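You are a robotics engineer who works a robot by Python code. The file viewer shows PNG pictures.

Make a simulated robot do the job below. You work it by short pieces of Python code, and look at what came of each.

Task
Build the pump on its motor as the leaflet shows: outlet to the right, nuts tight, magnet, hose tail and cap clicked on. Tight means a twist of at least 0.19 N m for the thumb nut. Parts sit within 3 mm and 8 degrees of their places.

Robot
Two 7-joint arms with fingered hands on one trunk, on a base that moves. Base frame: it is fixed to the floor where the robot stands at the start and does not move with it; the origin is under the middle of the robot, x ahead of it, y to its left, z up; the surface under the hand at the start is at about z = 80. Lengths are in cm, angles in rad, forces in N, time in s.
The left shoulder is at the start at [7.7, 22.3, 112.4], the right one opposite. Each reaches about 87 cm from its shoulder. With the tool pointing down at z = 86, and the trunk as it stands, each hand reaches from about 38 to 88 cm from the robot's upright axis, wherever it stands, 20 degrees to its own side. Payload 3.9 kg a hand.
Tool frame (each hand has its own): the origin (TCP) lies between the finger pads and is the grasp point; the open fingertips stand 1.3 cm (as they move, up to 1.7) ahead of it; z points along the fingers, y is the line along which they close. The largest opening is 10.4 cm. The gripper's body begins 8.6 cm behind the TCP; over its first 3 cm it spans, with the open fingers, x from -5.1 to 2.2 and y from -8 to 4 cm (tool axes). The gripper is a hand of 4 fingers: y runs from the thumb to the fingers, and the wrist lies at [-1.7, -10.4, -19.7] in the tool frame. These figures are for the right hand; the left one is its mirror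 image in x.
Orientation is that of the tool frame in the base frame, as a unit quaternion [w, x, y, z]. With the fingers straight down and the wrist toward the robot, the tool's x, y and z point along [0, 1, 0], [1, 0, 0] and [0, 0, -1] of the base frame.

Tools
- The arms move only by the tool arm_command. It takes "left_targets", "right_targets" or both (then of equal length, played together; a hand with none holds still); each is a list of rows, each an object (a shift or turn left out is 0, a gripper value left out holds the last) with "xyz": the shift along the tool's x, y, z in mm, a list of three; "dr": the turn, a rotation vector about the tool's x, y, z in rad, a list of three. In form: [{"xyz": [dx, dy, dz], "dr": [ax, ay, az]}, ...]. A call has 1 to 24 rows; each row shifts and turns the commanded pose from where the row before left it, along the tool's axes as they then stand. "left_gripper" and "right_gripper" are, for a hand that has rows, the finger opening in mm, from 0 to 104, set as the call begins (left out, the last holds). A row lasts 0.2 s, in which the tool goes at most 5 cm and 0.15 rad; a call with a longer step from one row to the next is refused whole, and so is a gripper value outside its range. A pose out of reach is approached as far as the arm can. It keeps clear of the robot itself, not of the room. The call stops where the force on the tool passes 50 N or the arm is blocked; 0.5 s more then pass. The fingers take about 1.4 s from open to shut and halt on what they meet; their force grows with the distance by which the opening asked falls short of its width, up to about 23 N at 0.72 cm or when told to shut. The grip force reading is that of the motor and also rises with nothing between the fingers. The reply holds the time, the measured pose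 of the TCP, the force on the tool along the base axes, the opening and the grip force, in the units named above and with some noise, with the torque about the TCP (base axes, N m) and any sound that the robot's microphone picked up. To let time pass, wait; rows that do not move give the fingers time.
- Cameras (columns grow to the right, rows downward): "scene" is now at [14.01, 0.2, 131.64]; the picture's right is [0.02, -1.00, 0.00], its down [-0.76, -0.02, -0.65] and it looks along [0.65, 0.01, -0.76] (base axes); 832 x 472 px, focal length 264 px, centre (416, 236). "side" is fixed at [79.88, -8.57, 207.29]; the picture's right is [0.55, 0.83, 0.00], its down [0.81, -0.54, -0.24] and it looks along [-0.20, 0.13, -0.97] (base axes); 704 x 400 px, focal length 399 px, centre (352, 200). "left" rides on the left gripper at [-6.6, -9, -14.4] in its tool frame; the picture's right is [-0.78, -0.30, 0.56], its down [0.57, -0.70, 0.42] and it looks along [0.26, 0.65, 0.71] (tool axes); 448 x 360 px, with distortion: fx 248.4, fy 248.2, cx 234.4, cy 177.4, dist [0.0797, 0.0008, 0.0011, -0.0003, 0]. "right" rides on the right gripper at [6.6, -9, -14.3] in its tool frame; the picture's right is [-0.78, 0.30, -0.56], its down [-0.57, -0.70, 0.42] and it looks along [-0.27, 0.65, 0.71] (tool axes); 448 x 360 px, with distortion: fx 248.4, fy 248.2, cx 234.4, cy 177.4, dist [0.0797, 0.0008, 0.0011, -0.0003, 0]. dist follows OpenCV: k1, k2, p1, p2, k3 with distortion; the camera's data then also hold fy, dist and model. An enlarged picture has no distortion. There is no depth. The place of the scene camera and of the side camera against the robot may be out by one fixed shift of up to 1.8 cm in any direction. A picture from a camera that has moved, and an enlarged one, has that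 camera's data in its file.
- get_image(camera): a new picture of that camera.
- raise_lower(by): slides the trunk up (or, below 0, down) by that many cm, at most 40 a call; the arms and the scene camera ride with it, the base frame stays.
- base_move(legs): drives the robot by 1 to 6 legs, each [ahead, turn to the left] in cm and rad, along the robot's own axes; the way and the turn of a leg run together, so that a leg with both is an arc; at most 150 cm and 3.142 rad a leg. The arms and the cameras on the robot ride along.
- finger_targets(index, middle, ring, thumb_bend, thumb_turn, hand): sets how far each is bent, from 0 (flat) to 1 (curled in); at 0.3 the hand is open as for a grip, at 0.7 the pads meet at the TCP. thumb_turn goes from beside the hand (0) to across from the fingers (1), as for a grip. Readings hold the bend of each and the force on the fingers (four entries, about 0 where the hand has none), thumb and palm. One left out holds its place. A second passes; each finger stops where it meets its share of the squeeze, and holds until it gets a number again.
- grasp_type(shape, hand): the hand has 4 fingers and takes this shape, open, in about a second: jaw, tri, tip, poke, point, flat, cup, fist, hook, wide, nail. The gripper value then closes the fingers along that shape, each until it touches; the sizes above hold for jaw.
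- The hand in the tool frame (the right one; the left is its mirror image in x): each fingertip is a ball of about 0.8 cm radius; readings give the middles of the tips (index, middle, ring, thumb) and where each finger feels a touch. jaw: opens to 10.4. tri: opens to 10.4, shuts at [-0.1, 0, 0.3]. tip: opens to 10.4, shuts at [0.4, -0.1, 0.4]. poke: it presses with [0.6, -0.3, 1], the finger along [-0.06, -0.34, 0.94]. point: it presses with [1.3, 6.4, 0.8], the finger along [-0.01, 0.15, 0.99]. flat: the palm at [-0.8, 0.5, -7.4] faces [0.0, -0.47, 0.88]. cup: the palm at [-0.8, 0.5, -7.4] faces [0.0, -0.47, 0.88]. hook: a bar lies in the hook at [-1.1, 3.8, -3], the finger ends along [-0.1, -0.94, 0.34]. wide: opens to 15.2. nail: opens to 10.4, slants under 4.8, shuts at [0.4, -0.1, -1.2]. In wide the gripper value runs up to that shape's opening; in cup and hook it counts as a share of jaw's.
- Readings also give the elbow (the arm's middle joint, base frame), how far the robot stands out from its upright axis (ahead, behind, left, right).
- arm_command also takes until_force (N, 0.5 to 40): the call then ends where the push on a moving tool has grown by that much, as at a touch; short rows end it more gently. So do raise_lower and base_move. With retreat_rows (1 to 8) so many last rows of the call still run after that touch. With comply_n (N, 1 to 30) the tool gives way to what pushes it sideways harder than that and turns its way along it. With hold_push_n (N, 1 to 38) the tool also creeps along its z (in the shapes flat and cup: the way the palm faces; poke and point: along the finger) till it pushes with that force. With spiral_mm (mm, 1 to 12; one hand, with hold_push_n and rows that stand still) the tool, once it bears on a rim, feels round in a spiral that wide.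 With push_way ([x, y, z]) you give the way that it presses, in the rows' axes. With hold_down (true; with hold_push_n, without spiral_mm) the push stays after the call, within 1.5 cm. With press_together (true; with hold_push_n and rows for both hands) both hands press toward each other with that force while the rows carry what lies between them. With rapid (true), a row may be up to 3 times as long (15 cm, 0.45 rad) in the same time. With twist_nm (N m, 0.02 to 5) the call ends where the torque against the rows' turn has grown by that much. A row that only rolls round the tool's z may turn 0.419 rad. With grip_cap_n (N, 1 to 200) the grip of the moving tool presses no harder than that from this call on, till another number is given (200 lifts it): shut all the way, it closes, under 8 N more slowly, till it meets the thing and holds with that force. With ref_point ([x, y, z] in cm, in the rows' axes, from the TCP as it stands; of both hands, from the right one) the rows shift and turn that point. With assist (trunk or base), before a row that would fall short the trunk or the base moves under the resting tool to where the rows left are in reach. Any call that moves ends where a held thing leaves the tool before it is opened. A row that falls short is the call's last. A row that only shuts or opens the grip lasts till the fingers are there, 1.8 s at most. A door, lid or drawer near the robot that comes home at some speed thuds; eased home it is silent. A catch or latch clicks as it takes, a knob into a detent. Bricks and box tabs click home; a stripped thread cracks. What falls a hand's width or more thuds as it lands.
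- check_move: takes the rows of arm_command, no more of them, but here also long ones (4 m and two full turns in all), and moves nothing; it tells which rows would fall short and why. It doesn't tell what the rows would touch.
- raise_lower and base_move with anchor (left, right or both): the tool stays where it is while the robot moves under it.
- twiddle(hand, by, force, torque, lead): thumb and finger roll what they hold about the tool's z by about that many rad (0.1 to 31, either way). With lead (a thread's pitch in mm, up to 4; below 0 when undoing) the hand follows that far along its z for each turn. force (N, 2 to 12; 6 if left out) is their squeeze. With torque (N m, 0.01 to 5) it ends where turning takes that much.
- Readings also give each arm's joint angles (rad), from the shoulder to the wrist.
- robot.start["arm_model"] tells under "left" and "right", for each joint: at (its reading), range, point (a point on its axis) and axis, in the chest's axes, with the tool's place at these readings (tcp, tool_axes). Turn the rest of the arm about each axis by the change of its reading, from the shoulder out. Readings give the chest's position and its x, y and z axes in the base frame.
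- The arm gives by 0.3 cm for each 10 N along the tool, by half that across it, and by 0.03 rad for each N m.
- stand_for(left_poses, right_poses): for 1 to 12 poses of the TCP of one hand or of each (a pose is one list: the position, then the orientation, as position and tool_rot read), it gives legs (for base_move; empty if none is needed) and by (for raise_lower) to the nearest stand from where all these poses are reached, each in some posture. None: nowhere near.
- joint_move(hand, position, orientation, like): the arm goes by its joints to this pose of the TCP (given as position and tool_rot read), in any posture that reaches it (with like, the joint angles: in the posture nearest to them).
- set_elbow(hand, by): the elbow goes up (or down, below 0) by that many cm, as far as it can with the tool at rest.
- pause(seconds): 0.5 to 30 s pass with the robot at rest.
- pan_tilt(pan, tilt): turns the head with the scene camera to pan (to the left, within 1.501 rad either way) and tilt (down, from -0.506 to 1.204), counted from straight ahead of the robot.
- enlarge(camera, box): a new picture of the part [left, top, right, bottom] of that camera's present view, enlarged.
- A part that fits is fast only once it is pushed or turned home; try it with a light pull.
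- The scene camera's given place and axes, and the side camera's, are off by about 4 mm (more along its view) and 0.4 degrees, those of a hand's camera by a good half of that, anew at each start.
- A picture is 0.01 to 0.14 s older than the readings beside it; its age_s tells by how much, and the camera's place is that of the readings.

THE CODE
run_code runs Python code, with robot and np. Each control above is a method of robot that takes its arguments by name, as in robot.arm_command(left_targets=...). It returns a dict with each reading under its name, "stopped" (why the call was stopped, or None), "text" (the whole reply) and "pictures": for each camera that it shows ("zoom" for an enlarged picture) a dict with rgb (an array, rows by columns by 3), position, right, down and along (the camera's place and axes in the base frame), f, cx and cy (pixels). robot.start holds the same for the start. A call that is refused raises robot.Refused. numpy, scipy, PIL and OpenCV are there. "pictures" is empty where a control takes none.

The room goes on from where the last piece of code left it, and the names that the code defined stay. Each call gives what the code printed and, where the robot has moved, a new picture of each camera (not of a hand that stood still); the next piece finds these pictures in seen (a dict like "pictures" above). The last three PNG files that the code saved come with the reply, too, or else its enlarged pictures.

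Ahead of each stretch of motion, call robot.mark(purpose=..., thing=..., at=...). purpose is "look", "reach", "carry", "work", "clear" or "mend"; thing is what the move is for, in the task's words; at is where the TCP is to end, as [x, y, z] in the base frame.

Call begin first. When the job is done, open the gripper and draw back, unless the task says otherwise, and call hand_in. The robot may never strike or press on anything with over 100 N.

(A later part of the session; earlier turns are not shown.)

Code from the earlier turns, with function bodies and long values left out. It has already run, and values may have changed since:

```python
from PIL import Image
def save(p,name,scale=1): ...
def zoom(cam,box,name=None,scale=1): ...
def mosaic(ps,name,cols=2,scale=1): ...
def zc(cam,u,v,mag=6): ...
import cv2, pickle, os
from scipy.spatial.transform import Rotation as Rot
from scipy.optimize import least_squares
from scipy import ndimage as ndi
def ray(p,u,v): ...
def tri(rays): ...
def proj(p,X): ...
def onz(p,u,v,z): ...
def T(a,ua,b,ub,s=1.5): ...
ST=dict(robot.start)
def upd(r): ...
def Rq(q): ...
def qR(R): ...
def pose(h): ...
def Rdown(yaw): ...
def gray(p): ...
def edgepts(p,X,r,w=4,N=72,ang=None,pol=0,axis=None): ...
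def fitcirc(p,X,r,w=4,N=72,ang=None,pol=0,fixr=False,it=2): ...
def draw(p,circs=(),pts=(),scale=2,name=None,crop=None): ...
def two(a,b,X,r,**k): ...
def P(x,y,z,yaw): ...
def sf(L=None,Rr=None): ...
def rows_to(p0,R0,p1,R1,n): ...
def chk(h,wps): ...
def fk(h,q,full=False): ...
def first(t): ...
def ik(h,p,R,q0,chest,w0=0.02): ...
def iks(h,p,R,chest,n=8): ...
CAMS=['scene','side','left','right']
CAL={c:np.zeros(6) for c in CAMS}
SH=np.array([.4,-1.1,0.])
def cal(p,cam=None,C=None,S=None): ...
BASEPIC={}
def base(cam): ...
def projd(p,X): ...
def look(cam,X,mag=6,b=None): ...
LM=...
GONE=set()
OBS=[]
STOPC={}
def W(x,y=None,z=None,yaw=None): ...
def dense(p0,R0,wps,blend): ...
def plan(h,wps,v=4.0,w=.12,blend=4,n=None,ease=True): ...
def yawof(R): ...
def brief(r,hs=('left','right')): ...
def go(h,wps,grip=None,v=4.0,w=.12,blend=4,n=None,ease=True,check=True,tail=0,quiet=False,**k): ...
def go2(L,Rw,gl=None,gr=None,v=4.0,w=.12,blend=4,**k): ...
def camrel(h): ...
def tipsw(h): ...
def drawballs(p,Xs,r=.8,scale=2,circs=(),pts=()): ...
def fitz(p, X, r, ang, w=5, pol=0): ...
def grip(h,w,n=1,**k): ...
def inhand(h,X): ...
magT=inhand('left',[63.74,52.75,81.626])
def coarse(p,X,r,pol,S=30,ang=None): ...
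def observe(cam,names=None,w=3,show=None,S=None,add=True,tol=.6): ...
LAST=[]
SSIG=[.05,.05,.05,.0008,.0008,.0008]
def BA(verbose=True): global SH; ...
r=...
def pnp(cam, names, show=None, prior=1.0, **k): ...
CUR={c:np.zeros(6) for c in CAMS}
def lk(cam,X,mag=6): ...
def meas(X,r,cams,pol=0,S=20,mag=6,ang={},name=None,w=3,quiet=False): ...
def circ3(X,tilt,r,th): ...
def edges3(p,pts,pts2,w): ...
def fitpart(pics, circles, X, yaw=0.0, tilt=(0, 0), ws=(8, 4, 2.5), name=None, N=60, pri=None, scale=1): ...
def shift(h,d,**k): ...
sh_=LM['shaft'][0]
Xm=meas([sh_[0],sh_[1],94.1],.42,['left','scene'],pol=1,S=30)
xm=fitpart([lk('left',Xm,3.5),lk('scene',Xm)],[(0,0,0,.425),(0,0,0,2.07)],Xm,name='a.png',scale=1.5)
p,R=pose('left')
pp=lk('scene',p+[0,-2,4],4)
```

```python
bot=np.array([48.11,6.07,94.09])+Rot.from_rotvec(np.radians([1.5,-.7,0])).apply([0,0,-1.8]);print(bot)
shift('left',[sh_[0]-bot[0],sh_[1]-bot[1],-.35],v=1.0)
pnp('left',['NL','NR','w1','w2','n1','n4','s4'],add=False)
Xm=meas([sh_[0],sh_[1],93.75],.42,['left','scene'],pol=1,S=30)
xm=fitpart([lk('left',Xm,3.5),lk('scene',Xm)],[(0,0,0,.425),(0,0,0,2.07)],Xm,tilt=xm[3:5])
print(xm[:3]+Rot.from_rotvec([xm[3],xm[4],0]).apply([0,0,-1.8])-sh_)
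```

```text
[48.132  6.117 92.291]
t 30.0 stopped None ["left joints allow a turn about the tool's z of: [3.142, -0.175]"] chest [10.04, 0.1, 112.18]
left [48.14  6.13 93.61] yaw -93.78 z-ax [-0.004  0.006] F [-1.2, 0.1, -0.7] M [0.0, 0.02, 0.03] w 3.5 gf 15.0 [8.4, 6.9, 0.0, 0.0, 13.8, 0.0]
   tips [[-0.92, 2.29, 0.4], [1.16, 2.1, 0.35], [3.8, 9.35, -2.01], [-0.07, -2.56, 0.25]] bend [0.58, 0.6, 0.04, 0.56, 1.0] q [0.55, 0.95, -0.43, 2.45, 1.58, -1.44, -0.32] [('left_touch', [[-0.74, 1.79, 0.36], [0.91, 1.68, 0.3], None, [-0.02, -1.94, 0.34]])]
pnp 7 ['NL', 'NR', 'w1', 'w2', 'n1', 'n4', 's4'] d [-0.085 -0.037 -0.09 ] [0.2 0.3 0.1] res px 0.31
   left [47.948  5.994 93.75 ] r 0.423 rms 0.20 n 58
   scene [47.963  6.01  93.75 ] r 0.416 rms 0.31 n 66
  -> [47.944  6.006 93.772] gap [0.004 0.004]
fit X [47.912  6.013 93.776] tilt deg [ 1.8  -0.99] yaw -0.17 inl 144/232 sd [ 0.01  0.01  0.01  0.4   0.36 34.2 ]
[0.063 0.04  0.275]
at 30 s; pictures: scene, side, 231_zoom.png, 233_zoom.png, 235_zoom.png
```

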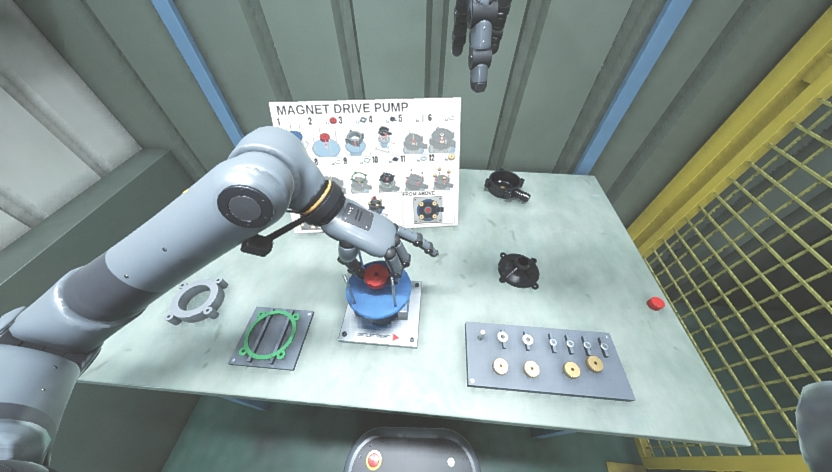

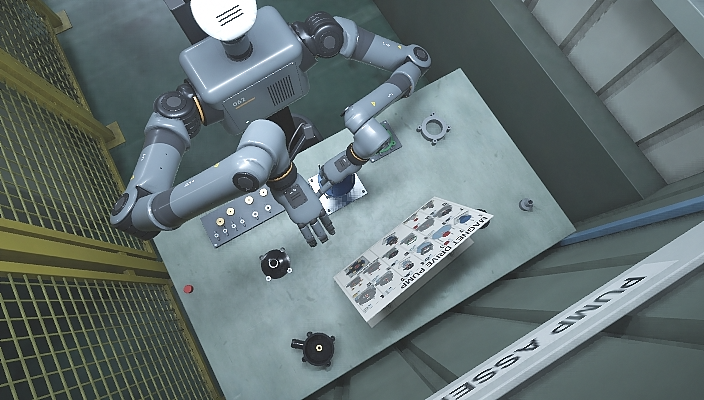

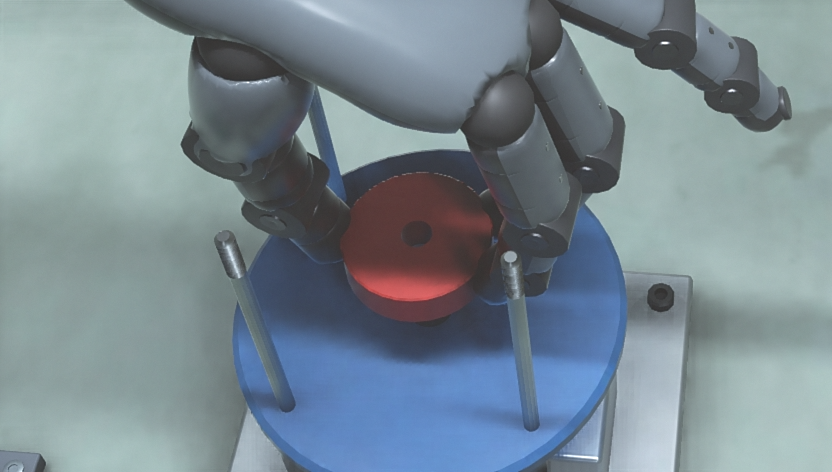

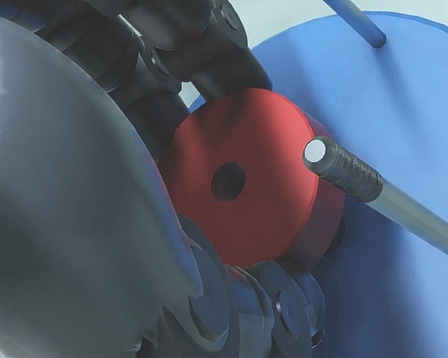

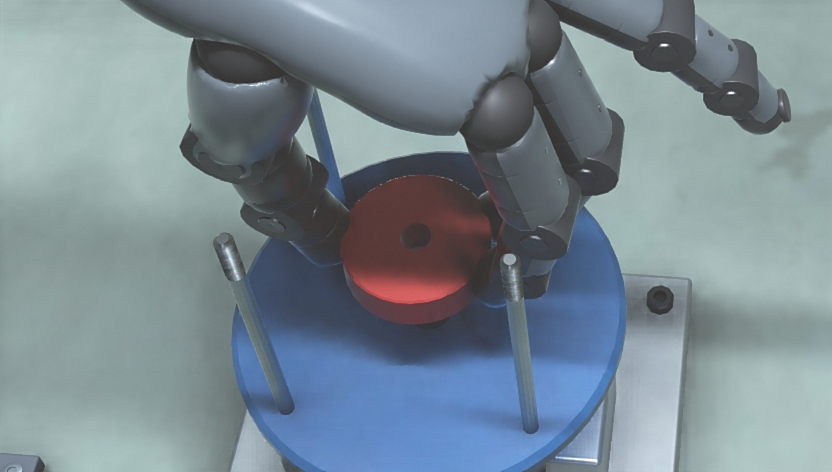

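```python
def blank(): Image.new('RGB',(8,8)).save('z.png')
robot.mark(purpose='work',thing='magnet',at=[sh_[0],sh_[1],91.8])
p,R=pose('left')
go('left',[W(p+[-.05,-.04,-.2],R),W(p+[-.05,-.04,-2.0],R)],v=.25,blend=.05,ease=False,until_force=7)
Xs=meas([sh_[0],sh_[1],pose('left')[0][2]+.2],.42,['scene'],pol=0,S=20,name='a.png'); print(tri([ray(BASEPIC['scene'] and lk('scene',Xs),*proj(lk('scene',Xs),Xs)[0]),(sh_,np.array([0,0,1.]))]))
```

```text
t 32.1 stopped stopped in row 8 (left hand): the force on the tool changed by as much as was asked; the commanded pose now lies on the row's line, as far along as the tool got ["left joints allow a turn about the tool's z of: [3.142, -0.175]", "stopped in row 8 (left hand): the force on the tool changed by as much as was asked; the commanded pose now lies on the row's line, as far along as the tool got"] chest [10.04, 0.09, 112.18]
left [48.04  6.08 92.38] yaw -93.44 z-ax [-0.004  0.004] F [1.4, -0.8, -0.7] M [-0.02, -0.01, 0.0] w 3.5 gf 15.3 [8.5, 7.1, 0.4, 0.0, 14.3, 0.0]
   tips [[-0.92, 2.29, 0.4], [1.16, 2.1, 0.35], [3.83, 9.6, -2.31], [0.16, -2.63, 0.19]] bend [0.58, 0.6, 0.01, 0.56, 1.0] q [0.53, 0.95, -0.45, 2.45, 1.55, -1.43, -0.34] [('left_touch', [[-0.65, 1.87, 0.45], [0.94, 1.58, 0.3], [3.23, 3.47, -6.43], [-0.11, -1.96, 0.3]])]
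   scene [47.921  6.014 92.58 ] r 0.423 rms 0.17 n 66
(array([47.883,  6.017, 92.636]), [np.float64(0.013112822003315878), np.float64(0.013112822003317636)])
at 32 s; pictures: scene, left, side, a.png
```

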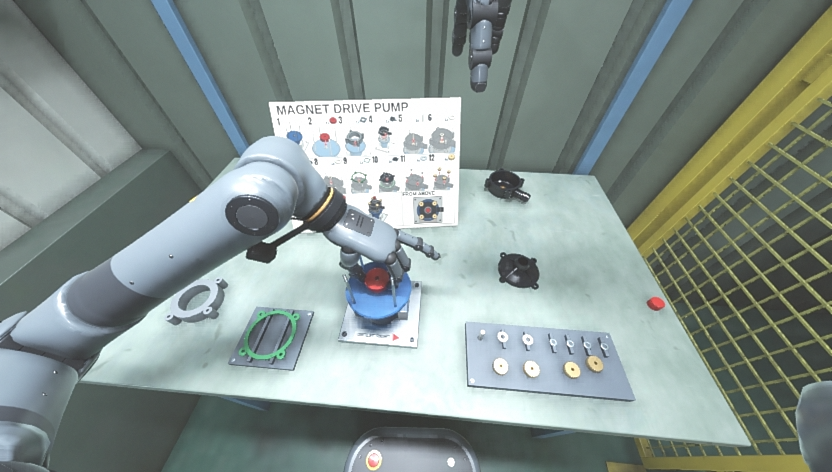

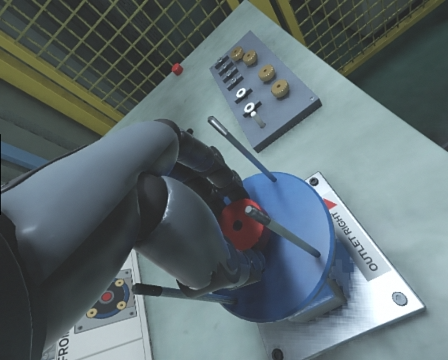

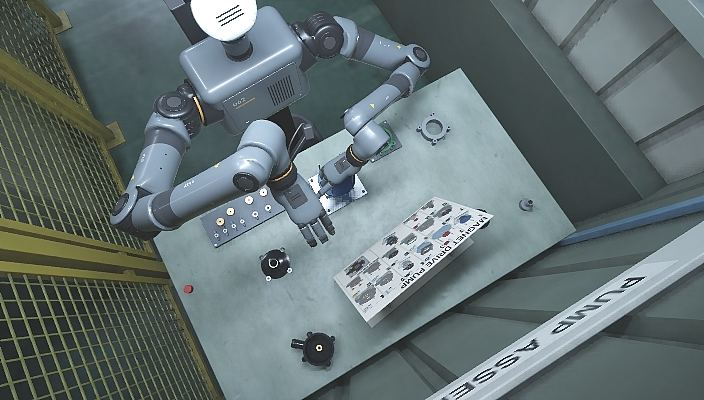

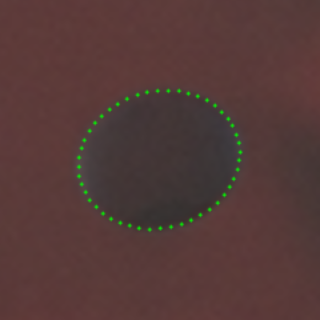

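```python
def magz():
    Xs=meas([sh_[0],sh_[1],92.3],.42,['scene'],pol=0,S=20,name='a.png',quiet=True); p=lk('scene',Xs)
    return tri([ray(p,*proj(p,Xs)[0]),(sh_,np.array([0,0,1.]))])
r=upd(robot.finger_targets(index=.49,middle=.49,thumb_bend=.48,hand='left'));brief(r,['left'])
print(magz())
```

```text
t 33.4 stopped None [] chest [10.04, 0.1, 112.18]
left [48.03  6.08 92.4 ] yaw -93.67 z-ax [-0.004  0.006] F [0.3, -0.2, 0.3] M [0.0, -0.04, 0.0] w 5.73 gf 0.0 [0.0, 0.1, 0.0, 0.1, 0.0, 0.0]
   tips [[-0.96, 3.49, 0.37], [1.1, 3.52, 0.34], [3.88, 10.35, -3.16], [0.18, -3.64, 0.23]] bend [0.49, 0.49, 0.0, 0.51, 1.0] q [0.53, 0.95, -0.45, 2.45, 1.55, -1.43, -0.34] [('left_mean force', [0.32, -0.2, 0.3])]
(array([47.885,  6.012, 92.648]), [np.float64(0.01788145912536403), np.float64(0.017881459125367236)])
at 33 s; pictures: scene, left, side, a.png
```

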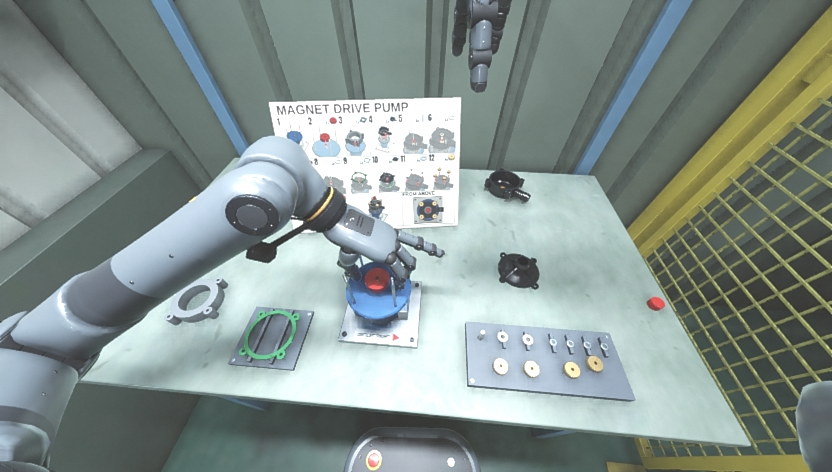

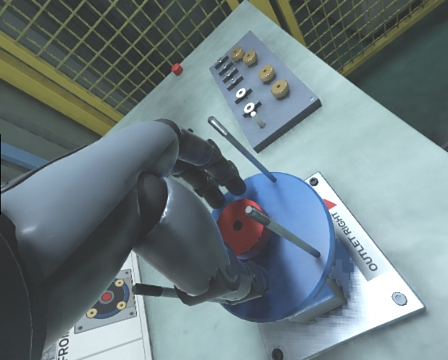

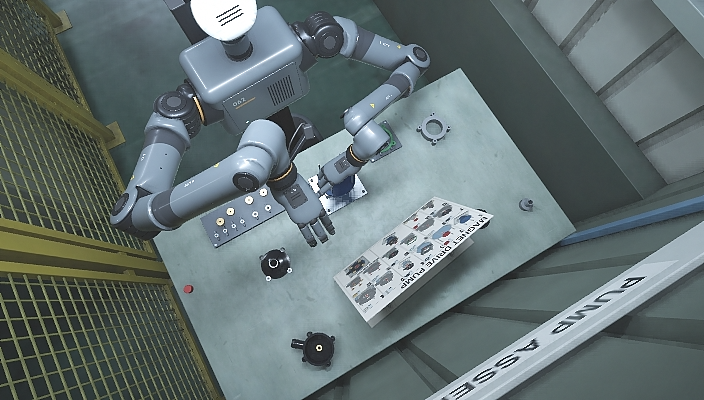

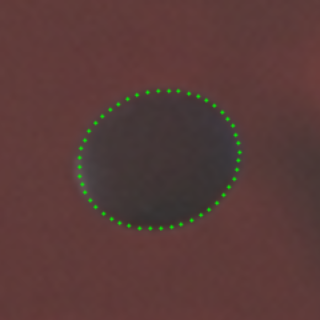

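```python
robot.mark(purpose='work',thing='magnet',at=[sh_[0],sh_[1],93])
shift('left',[-.15,0,1.9],v=1.0,quiet=True)
r=upd(robot.finger_targets(index=.67,middle=.67,thumb_bend=.67,hand='left'));brief(r,['left'])
p,R=pose('left')
r=go('left',[W(p+[0,0,-2.4],R)],v=.2,ease=False,until_force=25)
print(magz())
```

```text
t 35.9 stopped None [] chest [10.04, 0.09, 112.18]
left [47.84  6.22 94.25] yaw -93.67 z-ax [-0.004  0.006] F [-0.4, 0.3, 0.2] M [-0.01, 0.0, 0.02] w 1.11 gf 0.1 [0.1, 0.1, 0.1, 0.0, 0.0, 0.1]
   tips [[-0.78, 1.16, 0.39], [1.1, 1.17, 0.43], [3.95, 9.64, -2.45], [-0.22, -1.32, 0.29]] bend [0.67, 0.67, 0.0, 0.67, 1.0] q [0.56, 0.95, -0.41, 2.46, 1.6, -1.45, -0.3] [('left_mean force', [0.09, 0.17, 0.12])]
t 39.0 stopped stopped in row 13 (left hand): the force on the tool changed by as much as was asked; the commanded pose now lies on the row's line, as far along as the tool got ["left joints allow a turn about the tool's z of: [3.142, -0.175]", 'heard: snap', "stopped in row 13 (left hand): the force on the tool changed by as much as was asked; the commanded pose now lies on the row's line, as far along as the tool got"] chest [9.87, -0.01, 112.15]
left [47.87  6.11 93.58] yaw -93.44 z-ax [-0.    -0.006] F [1.7, -1.3, 3.4] M [-0.06, 0.02, 0.03] w 2.21 gf 1.7 [3.6, 0.0, 0.0, 0.0, 0.0, 0.0]
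   tips [[-0.82, 1.4, 0.45], [1.11, 1.17, 0.51], [3.95, 9.64, -2.45], [-0.03, -2.37, 0.29]] bend [0.64, 0.66, 0.0, 0.53, 1.0] q [0.54, 0.95, -0.42, 2.45, 1.58, -1.43, -0.32] [('left_touch', [[-1.19, 1.46, 1.36], None, None, None])]
(array([47.883,  6.02 , 92.095]), [np.float64(0.01012418380062953), np.float64(0.01012418380062817)])
at 39 s; pictures: scene, left, side, a.png
```

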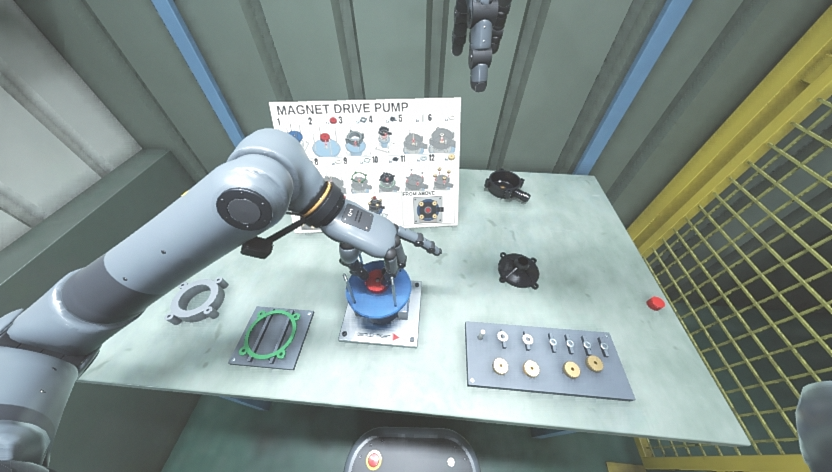

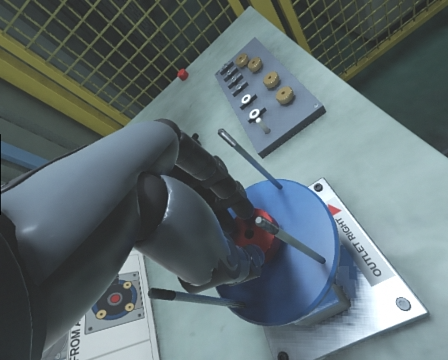

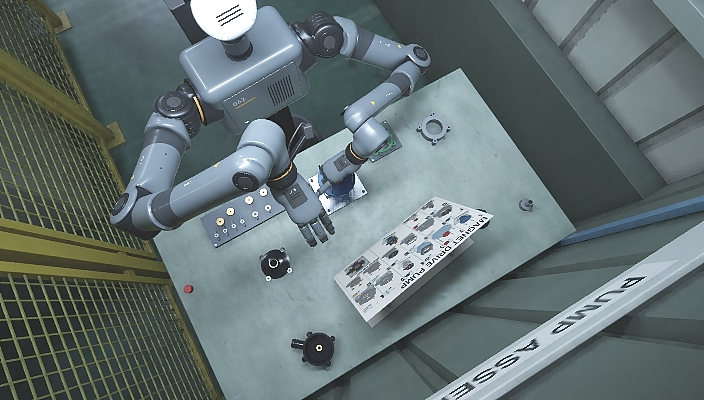

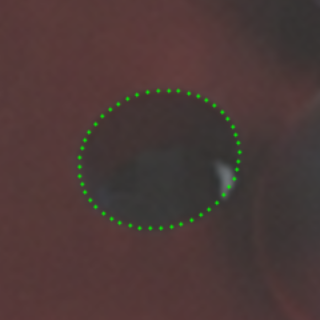

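```python
BA(False); GONE.add('shaft'); sh_=LM['shaft'][0]
def sq(names):
    A=np.array([LM[n][0] for n in names]); c=A.mean(0); a=np.arctan2(A[:,1]-c[1],A[:,0]-c[0]); 
    return c,np.degrees(np.angle(np.exp(4j*a).mean()*-1)/4),np.linalg.norm((A-c)[:,:2],axis=1)
sp,ys,rr=sq(['sp1','sp2','sp3','sp4']);print(sp,ys,rr); print(sq(['NL','NR','FL','FR']),sh_)
p,R=pose('left')
robot.mark(purpose='reach',thing='spacer ring',at=[sp[0],sp[1],82.4])
go('left',[W(p+[0,0,11.5],R),W(sp[0],sp[1]-8,102,ys-92),W(sp[0],sp[1],94,ys-90),W(sp[0],sp[1],88,ys-90)],blend=[3,6,3])
r=upd(robot.finger_targets(index=.3,middle=.3,thumb_bend=.3,hand='left'));brief(r,['left'])
print(observe('left',['sp1','sp2','sp3','sp4','gFL','gFR','gNL','gNR','gs2','gs1','NL','NR','FL','FR'],show='a.png'));camrel('left')
```

```text
[48.785 44.157 82.452] 11.67961350098117 [4.902 4.899 4.901 4.901]
(array([47.853,  6.03 , 98.75 ]), np.float64(-3.5248127819649917), array([4.898, 4.9  , 4.899, 4.9  ])) [47.863  6.025 91.679]
t 42.6 stopped None ["left joints allow a turn about the tool's z of: [2.269, -3.665]"] chest [10.04, -0.03, 112.2]
left [48.78 44.27 88.09] yaw -78.18 z-ax [-0.001  0.006] F [-0.6, -0.3, 0.2] M [0.0, 0.0, 0.04] w 1.98 gf 0.0 [0.0, 0.0, 0.0, 0.1, 0.0, 0.0]
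   tips [[-0.85, 1.19, 0.41], [1.15, 1.12, 0.38], [3.95, 9.64, -2.45], [-0.03, -2.37, 0.29]] bend [0.68, 0.67, 0.0, 0.52, 1.0] q [-0.28, 1.15, 0.48, 1.93, 1.87, -1.66, -1.17] []
t 43.9 stopped None [] chest [10.02, -0.04, 112.2]
left [48.69 44.14 88.15] yaw -78.18 z-ax [-0.001  0.006] F [-0.1, 0.2, -0.2] M [-0.01, 0.0, 0.02] w 9.57 gf 0.0 [0.0, 0.1, 0.0, 0.0, 0.0, 0.0]
   tips [[-1.13, 5.02, 0.5], [1.04, 4.58, 0.74], [3.95, 9.64, -2.45], [0.52, -5.89, 0.1]] bend [0.36, 0.39, 0.0, 0.35, 1.0] q [-0.28, 1.15, 0.49, 1.93, 1.87, -1.66, -1.17] [('left_mean force', [-0.17, 0.23, 0.08])]
[('sp2', (0.11, 0.09)), ('sp3', (0.1, 0.09)), ('sp4', (0.09, 0.1)), ('gFL', (0.1, 0.07)), ('gFR', (0.11, 0.06)), ('gNL', (0.09, 0.07)), ('gNR', (0.09, 0.06))]
left cam in tool [ -6.492  -9.007 -14.401] rot [-0.626 -0.819 -2.44 ] read-fk [-0.075 -0.108 -0.005] cam-fk [ -6.607  -8.931 -14.378] [-0.628 -0.821 -2.441]
at 44 s; pictures: scene, left, side, a.png
```

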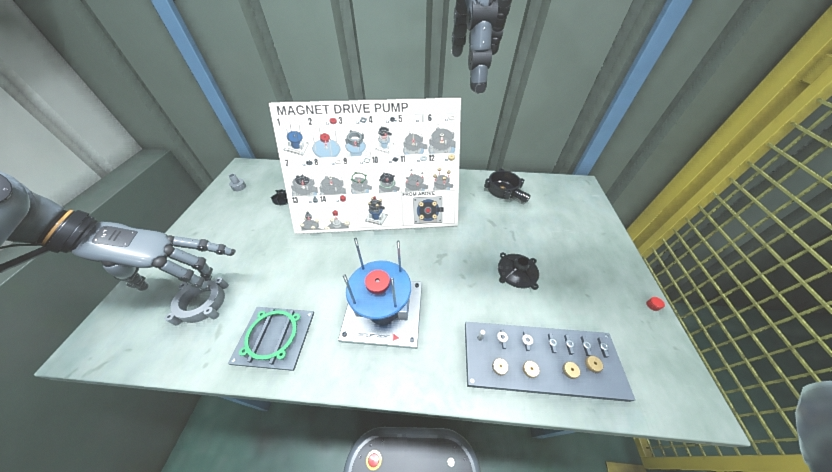

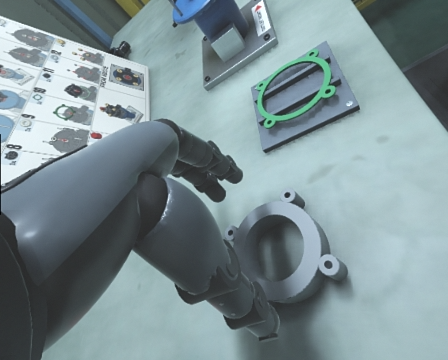

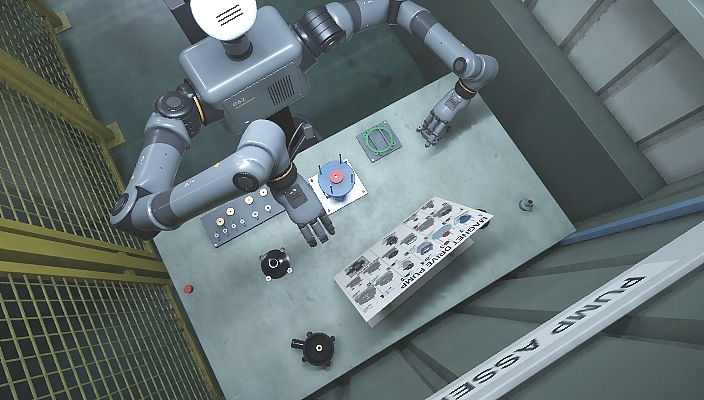

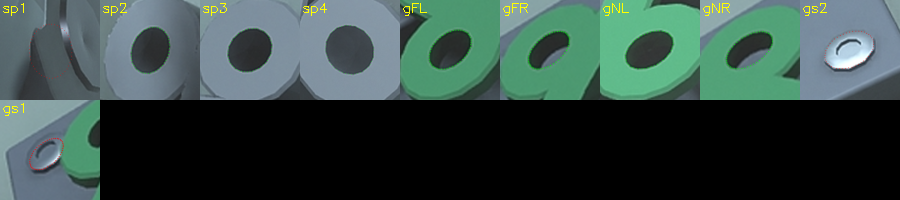

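```python
r=upd(robot.finger_targets(index=.3,middle=.3,thumb_bend=.3,hand='left'));brief(r,['left'])
BA();blank()
```

```text
t 44.8 stopped None [] chest [10.03, -0.04, 112.2]
left [48.69 44.14 88.15] yaw -78.18 z-ax [-0.001  0.006] F [0.9, -1.0, -0.4] M [0.01, -0.01, -0.01] w 10.33 gf 0.0 [0.0, 0.1, 0.0, 0.0, 0.1, 0.1]
   tips [[-1.1, 5.77, 0.29], [1.17, 5.98, 0.44], [3.95, 9.64, -2.45], [0.52, -5.89, 0.1]] bend [0.31, 0.3, 0.0, 0.35, 1.0] q [-0.28, 1.15, 0.49, 1.93, 1.87, -1.66, -1.17] [('left_mean force', [0.24, -0.12, 0.02])]
scene [0.058 0.015 0.086] [ 0.054  0.169 -0.078] rms px 0.03 54
side [-0.079  0.095  0.011] [-0.083 -0.006 -0.124] rms px 0.03 26
left [-0.018 -0.006 -0.244] [ 0.097 -0.047 -0.045] rms px 0.07 39
right [0.167 0.291 0.151] [ 0.123  0.167 -0.229] rms px 0.05 3
SH [ 0.36  -1.085 -0.351] shaft [47.874  5.998 91.662] [0.048 0.045 0.197]
worst [('sp2', 'left', 7, 0.2), ('gFL', 'left', 4, 0.2), ('mag', 'left', 7, 0.2), ('sp3', 'left', 4, 0.2), ('NR', 'left', 12, 0.2)]
stops {9: ([0.01, -0.01, 0.0], [0.1, 0.0, -0.0]), 12: ([0.08, 0.02, 0.04], [-0.0, 0.2, 0.5]), 14: ([-0.05, 0.07, -0.05], [0.7, 0.4, 0.1]), 16: ([0.04, -0.05, 0.04], [0.3, 0.4, 0.1])}
at 45 s; pictures: scene, left, side, z.png
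```

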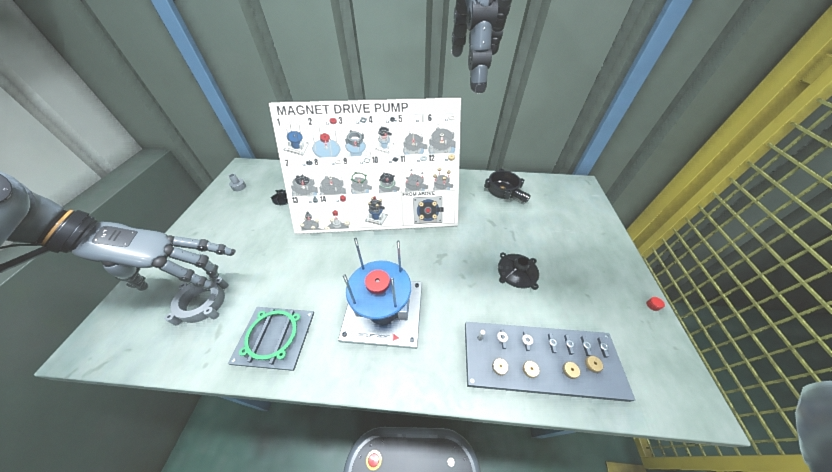

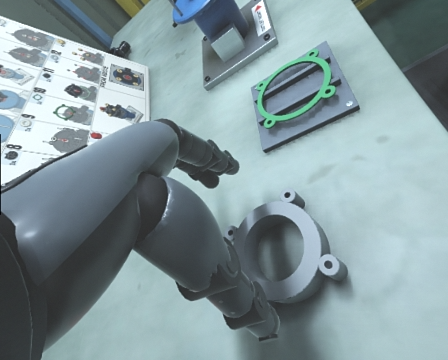

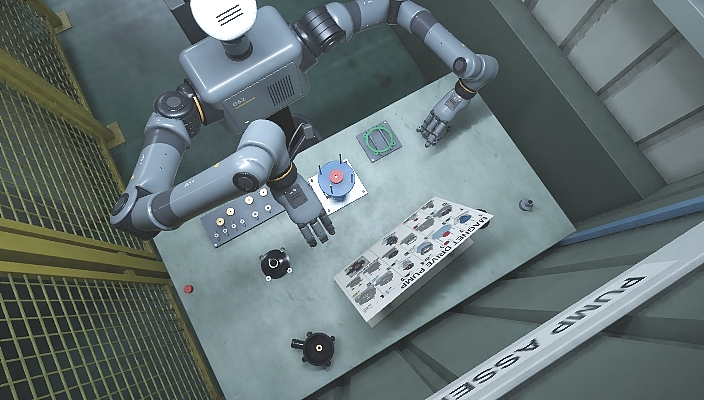

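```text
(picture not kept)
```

```python
sp,ys,rr=sq(['sp1','sp2','sp3','sp4']);R=Rdown(ys-90)
tgt=np.array([sp[0],sp[1],sp[2]-.2])-R@np.array([.1,0,0])
robot.mark(purpose='reach',thing='spacer ring',at=tgt.tolist())
go('left',[W(tgt,R)],v=1.6)
for k in ['sp1','sp2','sp3','sp4']: GONE.add(k)
r=upd(robot.finger_targets(index=.5,middle=.5,thumb_bend=.5,thumb_turn=.98,hand='left'));brief(r,['left'])
pnp('left',['gFL','gFR','gNL','gNR'],add=False)
a=4.9/2**.5
EARS=[(a,a),(-a,a),(-a,-a),(a,-a)]
SPC=[(x,y,0,.296) for x,y in EARS]+[(0,0,0,2.89)]
xs=fitpart([lk('left',sp,2),lk('scene',sp)],SPC,sp,yaw=ys,name='a.png',scale=1.5)
```

```text
t 46.6 stopped None ["left joints allow a turn about the tool's z of: [2.269, -2.793]"] chest [10.02, -0.04, 112.2]
left [48.88 44.33 82.34] yaw -78.75 z-ax [-0.003  0.008] F [0.4, 0.1, -0.5] M [-0.05, -0.02, 0.01] w 10.33 gf 0.0 [0.0, 0.1, 0.1, 0.0, 0.0, 0.0]
   tips [[-1.1, 5.77, 0.29], [1.17, 5.98, 0.44], [3.95, 9.64, -2.45], [0.52, -5.89, 0.1]] bend [0.31, 0.3, 0.0, 0.35, 1.0] q [-0.27, 1.09, 0.36, 1.89, 1.78, -1.59, -1.26] []
t 47.9 stopped None [] chest [10.04, -0.03, 112.2]
left [48.89 44.34 82.33] yaw -78.64 z-ax [-0.003  0.008] F [0.1, -1.1, 1.1] M [-0.02, 0.01, 0.03] w 9.99 gf 5.6 [0.1, 5.7, 0.0, 0.0, 5.4, 0.1]
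   tips [[-1.19, 5.26, 0.55], [1.09, 3.17, 0.37], [3.95, 9.64, -2.45], [-0.05, -6.2, -0.02]] bend [0.35, 0.51, 0.0, 0.4, 0.97] q [-0.27, 1.09, 0.36, 1.89, 1.78, -1.59, -1.26] [('left_mean force', [0.08, 0.06, 0.06]), ('left_touch', [None, [0.98, 2.71, 0.36], None, [-0.25, -5.54, -0.3]])]
pnp 4 ['gFL', 'gFR', 'gNL', 'gNR'] d [-0.025 -0.022  0.202] [-0.3  0.4  0.3] res px 0.31
fit X [48.83  44.118 82.335] tilt deg [-0.8   1.15] yaw 9.08 inl 109/248 sd [0.01 0.01 0.01 0.2  0.21 0.13]
at 48 s; pictures: scene, left, side, a.png
```

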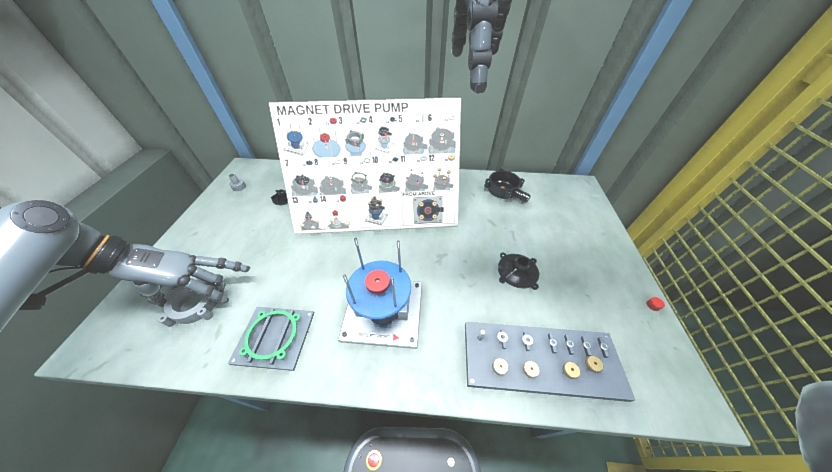

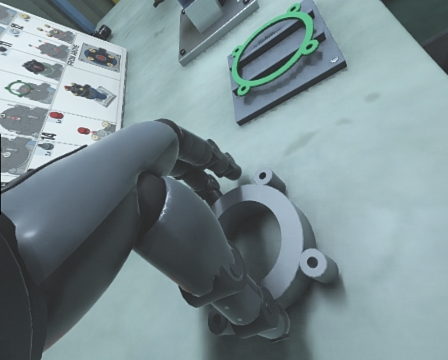

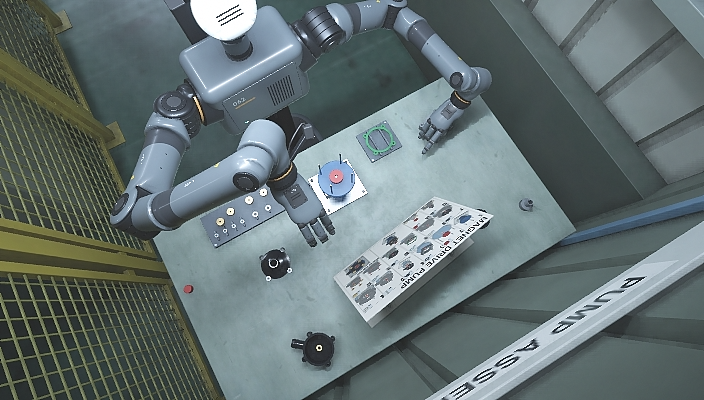

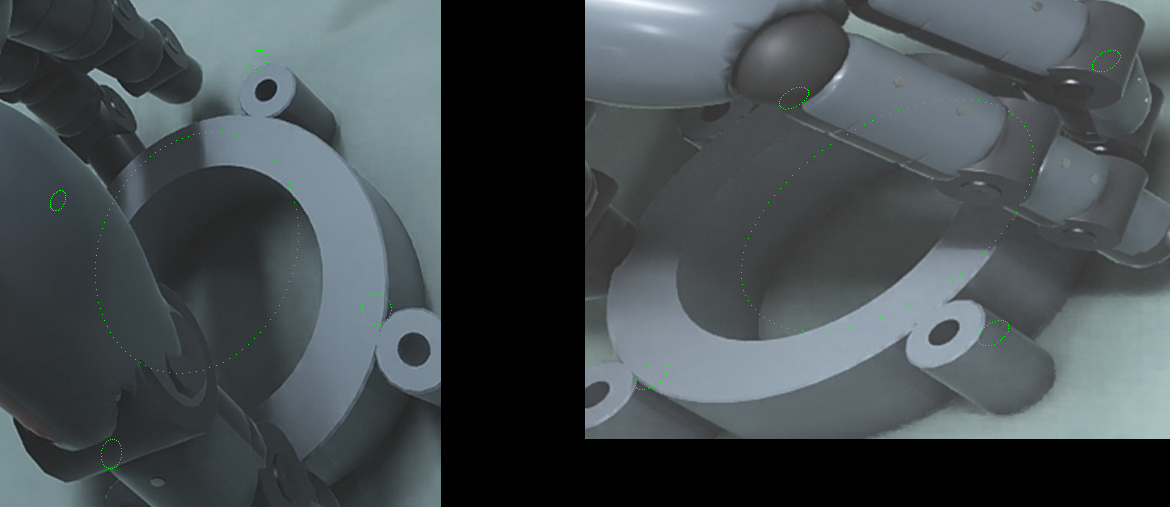

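```python
r=upd(robot.finger_targets(index=.56,hand='left'));brief(r,['left'])
if ST['left_finger forces'][0]<1:
    r=upd(robot.finger_targets(index=.56,hand='left'));brief(r,['left'])
p,R=pose('left'); c0=p+R@np.array([0,-1.4,-.15])
def ears(c,yaw): return [np.array(c)+Rot.from_rotvec([0,0,np.radians(yaw)]).apply([x,y,0]) for x,y in EARS]
E=ears(c0,ys)
A=meas(E[2],.296,['left','scene'],pol=1,S=70,mag={'left':3,'scene':6},name='a.png');B=meas(E[1],.296,['left','scene'],pol=1,S=70,mag={'left':3,'scene':6},name='b.png')
```

```text
t 49.2 stopped None [] chest [10.03, -0.04, 112.2]
left [48.89 44.34 82.34] yaw -78.64 z-ax [-0.003  0.008] F [0.1, 0.8, -0.3] M [0.02, -0.01, -0.02] w 8.02 gf 8.0 [6.0, 1.6, 0.0, 0.0, 7.5, 0.0]
   tips [[-1.04, 3.29, 0.53], [1.11, 3.43, 0.27], [3.95, 9.64, -2.45], [-0.05, -6.2, -0.02]] bend [0.49, 0.5, 0.0, 0.37, 0.98] q [-0.27, 1.09, 0.36, 1.89, 1.78, -1.59, -1.26] [('left_mean force', [-0.22, -0.15, 0.03]), ('left_touch', [[-0.77, 2.76, 0.56], [0.93, 2.82, 0.39], None, [-0.08, -5.48, -0.18]])]
   left [45.931 41.162 82.501] r 0.304 rms 0.06 n 72
   scene [45.937 41.187 82.501] r 0.297 rms 0.06 n 72
  -> [45.928 41.173 82.517] gap [0.003 0.003]
   left [44.428 47.976 82.501] r 0.303 rms 0.07 n 72
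   scene [44.429 47.872 82.501] r 0.297 rms 0.05 n 72
  -> [44.456 47.954 82.419] gap [0.006 0.006]
at 49 s; pictures: scene, left, side, a.png, b.png
```

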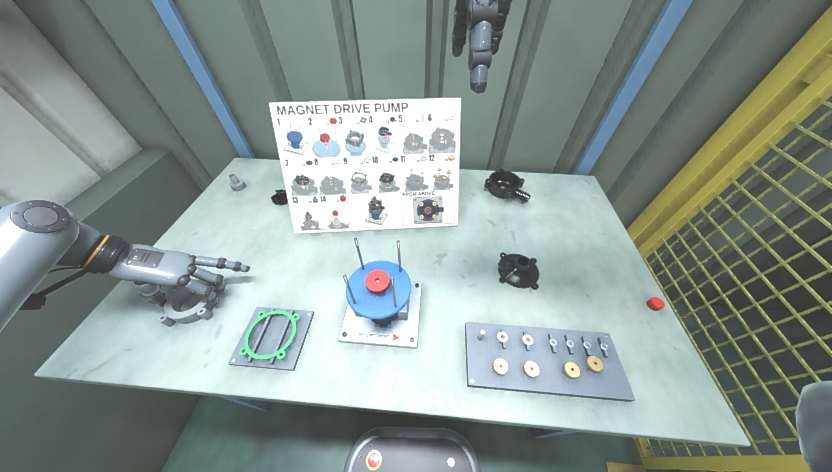

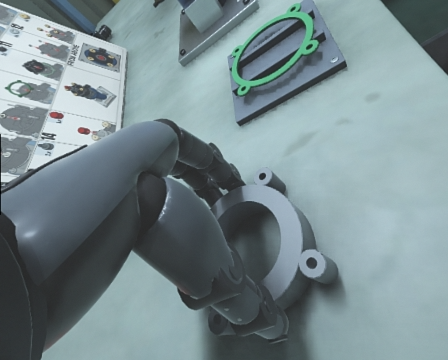

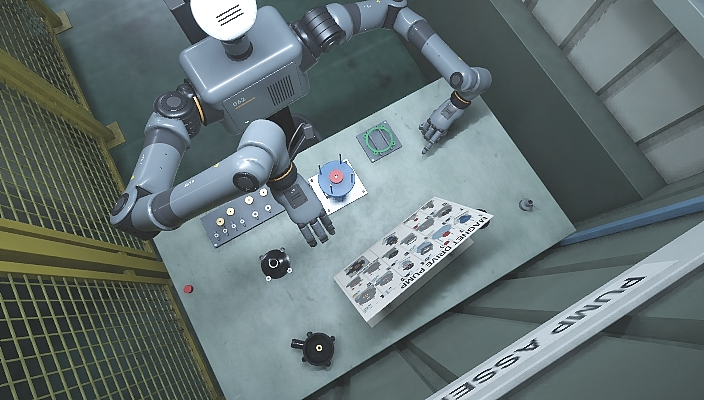

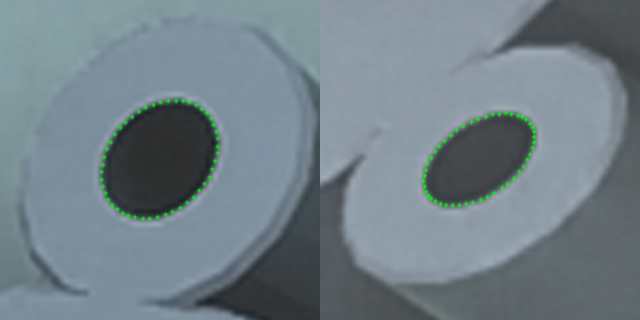

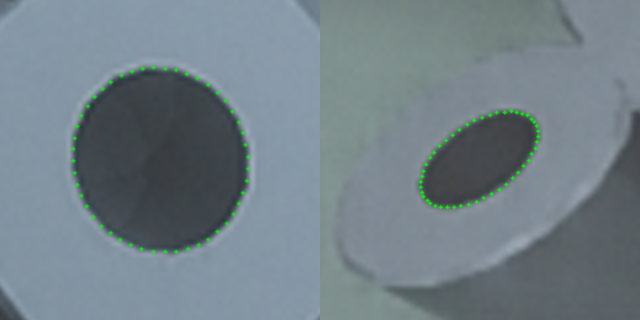

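```python
def Rz(d): return Rot.from_rotvec([0,0,np.radians(d)]).as_matrix()
def Rpart(x): return (Rot.from_rotvec([x[3],x[4],0])*Rot.from_rotvec([0,0,x[5]])).as_matrix()
def target_for(h,Xp,Rp,Xt,Rt):
    p,R=pose(h); D=Rt@Rp.T; return np.array(Xt)+D@(p-Xp),D@R
M,YM,_=sq(['NL','NR','FL','FR']);print(M,YM)
Xp=np.array([48.578,45.299,82.46]);Rp=Rz(12.25)
tp,tR=target_for('left',Xp,Rp,[M[0],M[1],102.3],Rz(YM))
p,R=pose('left')
robot.mark(purpose='carry',thing='spacer ring',at=[tp[0],tp[1],92.4])
go('left',[W(p+[0,0,10],R),W(tp+[0,18,3.5],Rz(6)@tR),W(tp+[0,0,3.0],tR),W(tp,tR)],blend=[6,8,2.5],v=3.5)
TR=['w1','w2','n1','n2','n3','n4','s1','s4']
pnp('left',['NL','NR','FL']+TR,show='b.png')
c0=np.array([M[0],M[1],102.3]);E=ears(c0,YM)
A=meas(E[2],.296,['left','scene'],pol=1,S=40,mag={'left':3,'scene':6});B=meas(E[1],.296,['left','scene'],pol=1,S=40,mag={'left':3,'scene':6})
def from2(A,B):
    # near-right ear A and near-left ear B -> centre, yaw
    d=B-A; yaw=np.degrees(np.arctan2(d[1],d[0]))-90; c=(A+B)/2+Rz(yaw)@[a,0,0]; return c,yaw
a=4.9/2**.5
c,y=from2(A,B);print(c,y)
xs=fitpart([lk('left',c,2),lk('scene',c,5)],SPC,c,yaw=y,tilt=((B[2]-A[2])/6.93,0),name='a.png',scale=1.5)
```

```text
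[47.863  6.001 98.737] -3.568577827135132
t 53.5 stopped stopped in row 18 (left hand): the held thing left the tool; the commanded pose is now the measured one ["left joints allow a turn about the tool's z of: [1.92, -0.175]", 'stopped in row 18 (left hand): the held thing left the tool; the commanded pose is now the measured one'] chest [10.01, -0.01, 112.05]
left [ 47.86   5.   102.65] yaw -94.47 z-ax [-0.002  0.006] F [0.2, 0.7, 0.3] M [-0.02, -0.03, -0.01] w 6.5 gf 0.0 [0.1, 0.0, 0.0, 0.0, 0.0, 0.0]
   tips [[-0.91, 2.49, 0.48], [1.13, 3.26, 0.33], [3.95, 9.64, -2.45], [-0.04, -5.5, 0.31]] bend [0.56, 0.52, 0.0, 0.36, 0.98] q [0.94, 1.16, -0.48, 2.41, 1.94, -1.32, -0.23] []
pnp 10 ['NL', 'NR', 'w1', 'w2', 'n1', 'n2', 'n3', 'n4', 's1', 's4'] d [-0.166 -0.184  0.015] [-0.   0.7  0.7] res px 0.18
   left [ 44.673   2.264 102.3  ] r 0.295 rms 0.55 n 40
   scene [ 44.727   2.545 102.3  ] r 0.399 rms 0.48 n 34
  -> [ 44.591   2.5   102.554] gap [0.038 0.038]
   left [ 45.413   9.388 102.3  ] r 0.251 rms 0.15 n 67
   scene [ 45.251  10.582 102.3  ] r 0.252 rms 0.59 n 62
  -> [ 44.817   9.994 103.433] gap [0.368 0.368]
[ 48.167   6.142 102.994] -1.7287520581255507
fit X [ 48.088   6.108 103.157] tilt deg [4.81 1.09] yaw -2.34 inl 129/291 sd [0.01 0.01 0.02 0.2  0.19 0.14]
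at 53 s; pictures: scene, left, side, b.png, a.png
```

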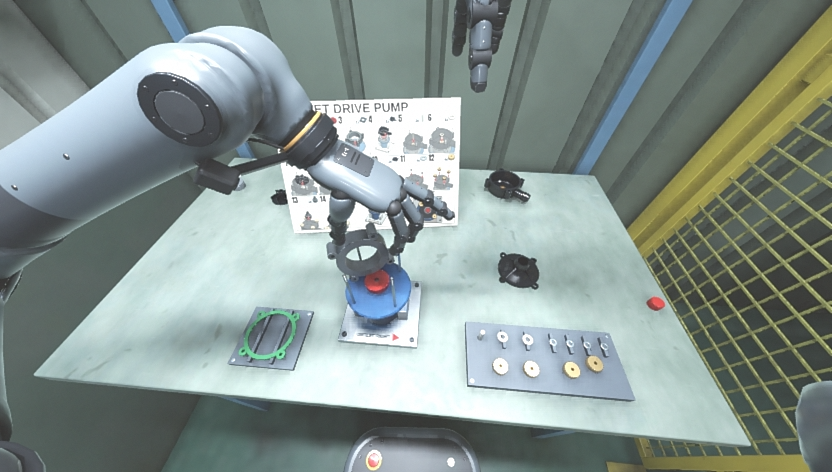

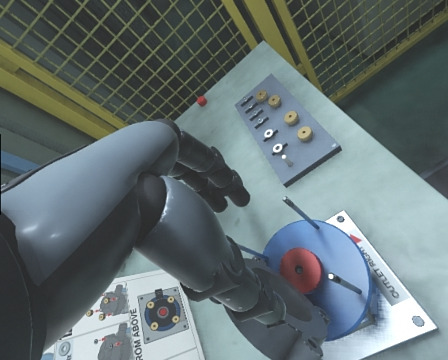

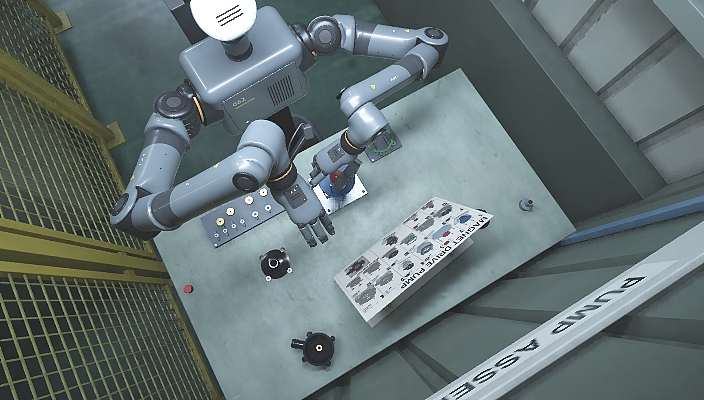

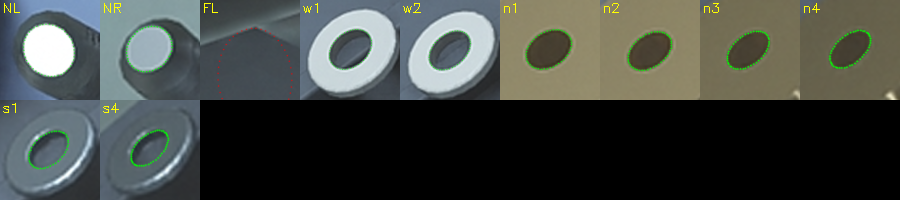

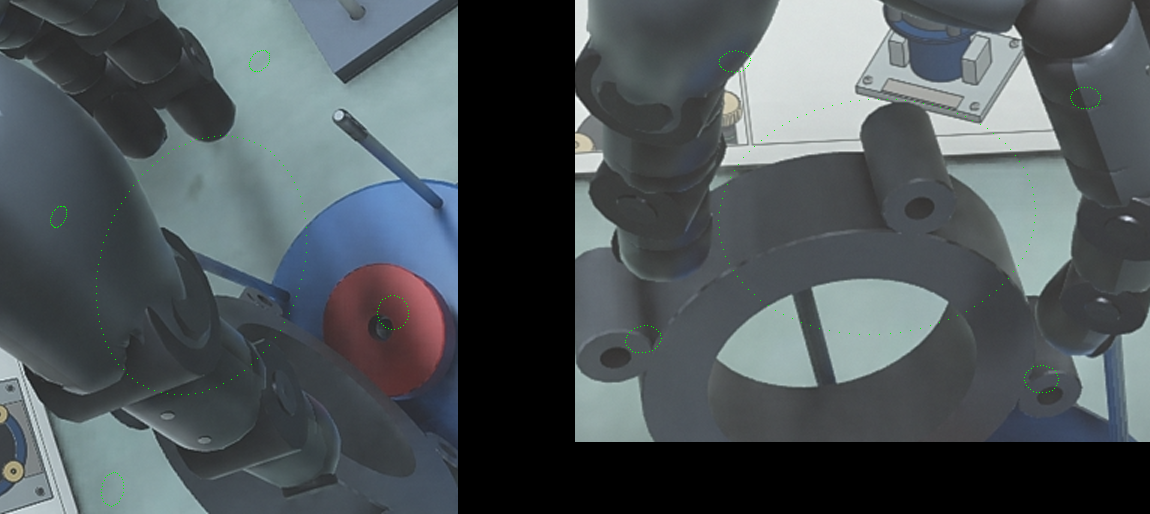

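```python
c=np.array([50,10,97.])
save(look('scene',c,4),'a.png',1.5)
mosaic([look('side',c,6),lk('left',c,1.6)],'b.png',2,1.3)
save(base('scene'),'c.png',1)
```

```text
at 53 s; pictures: a.png, b.png, c.png
```

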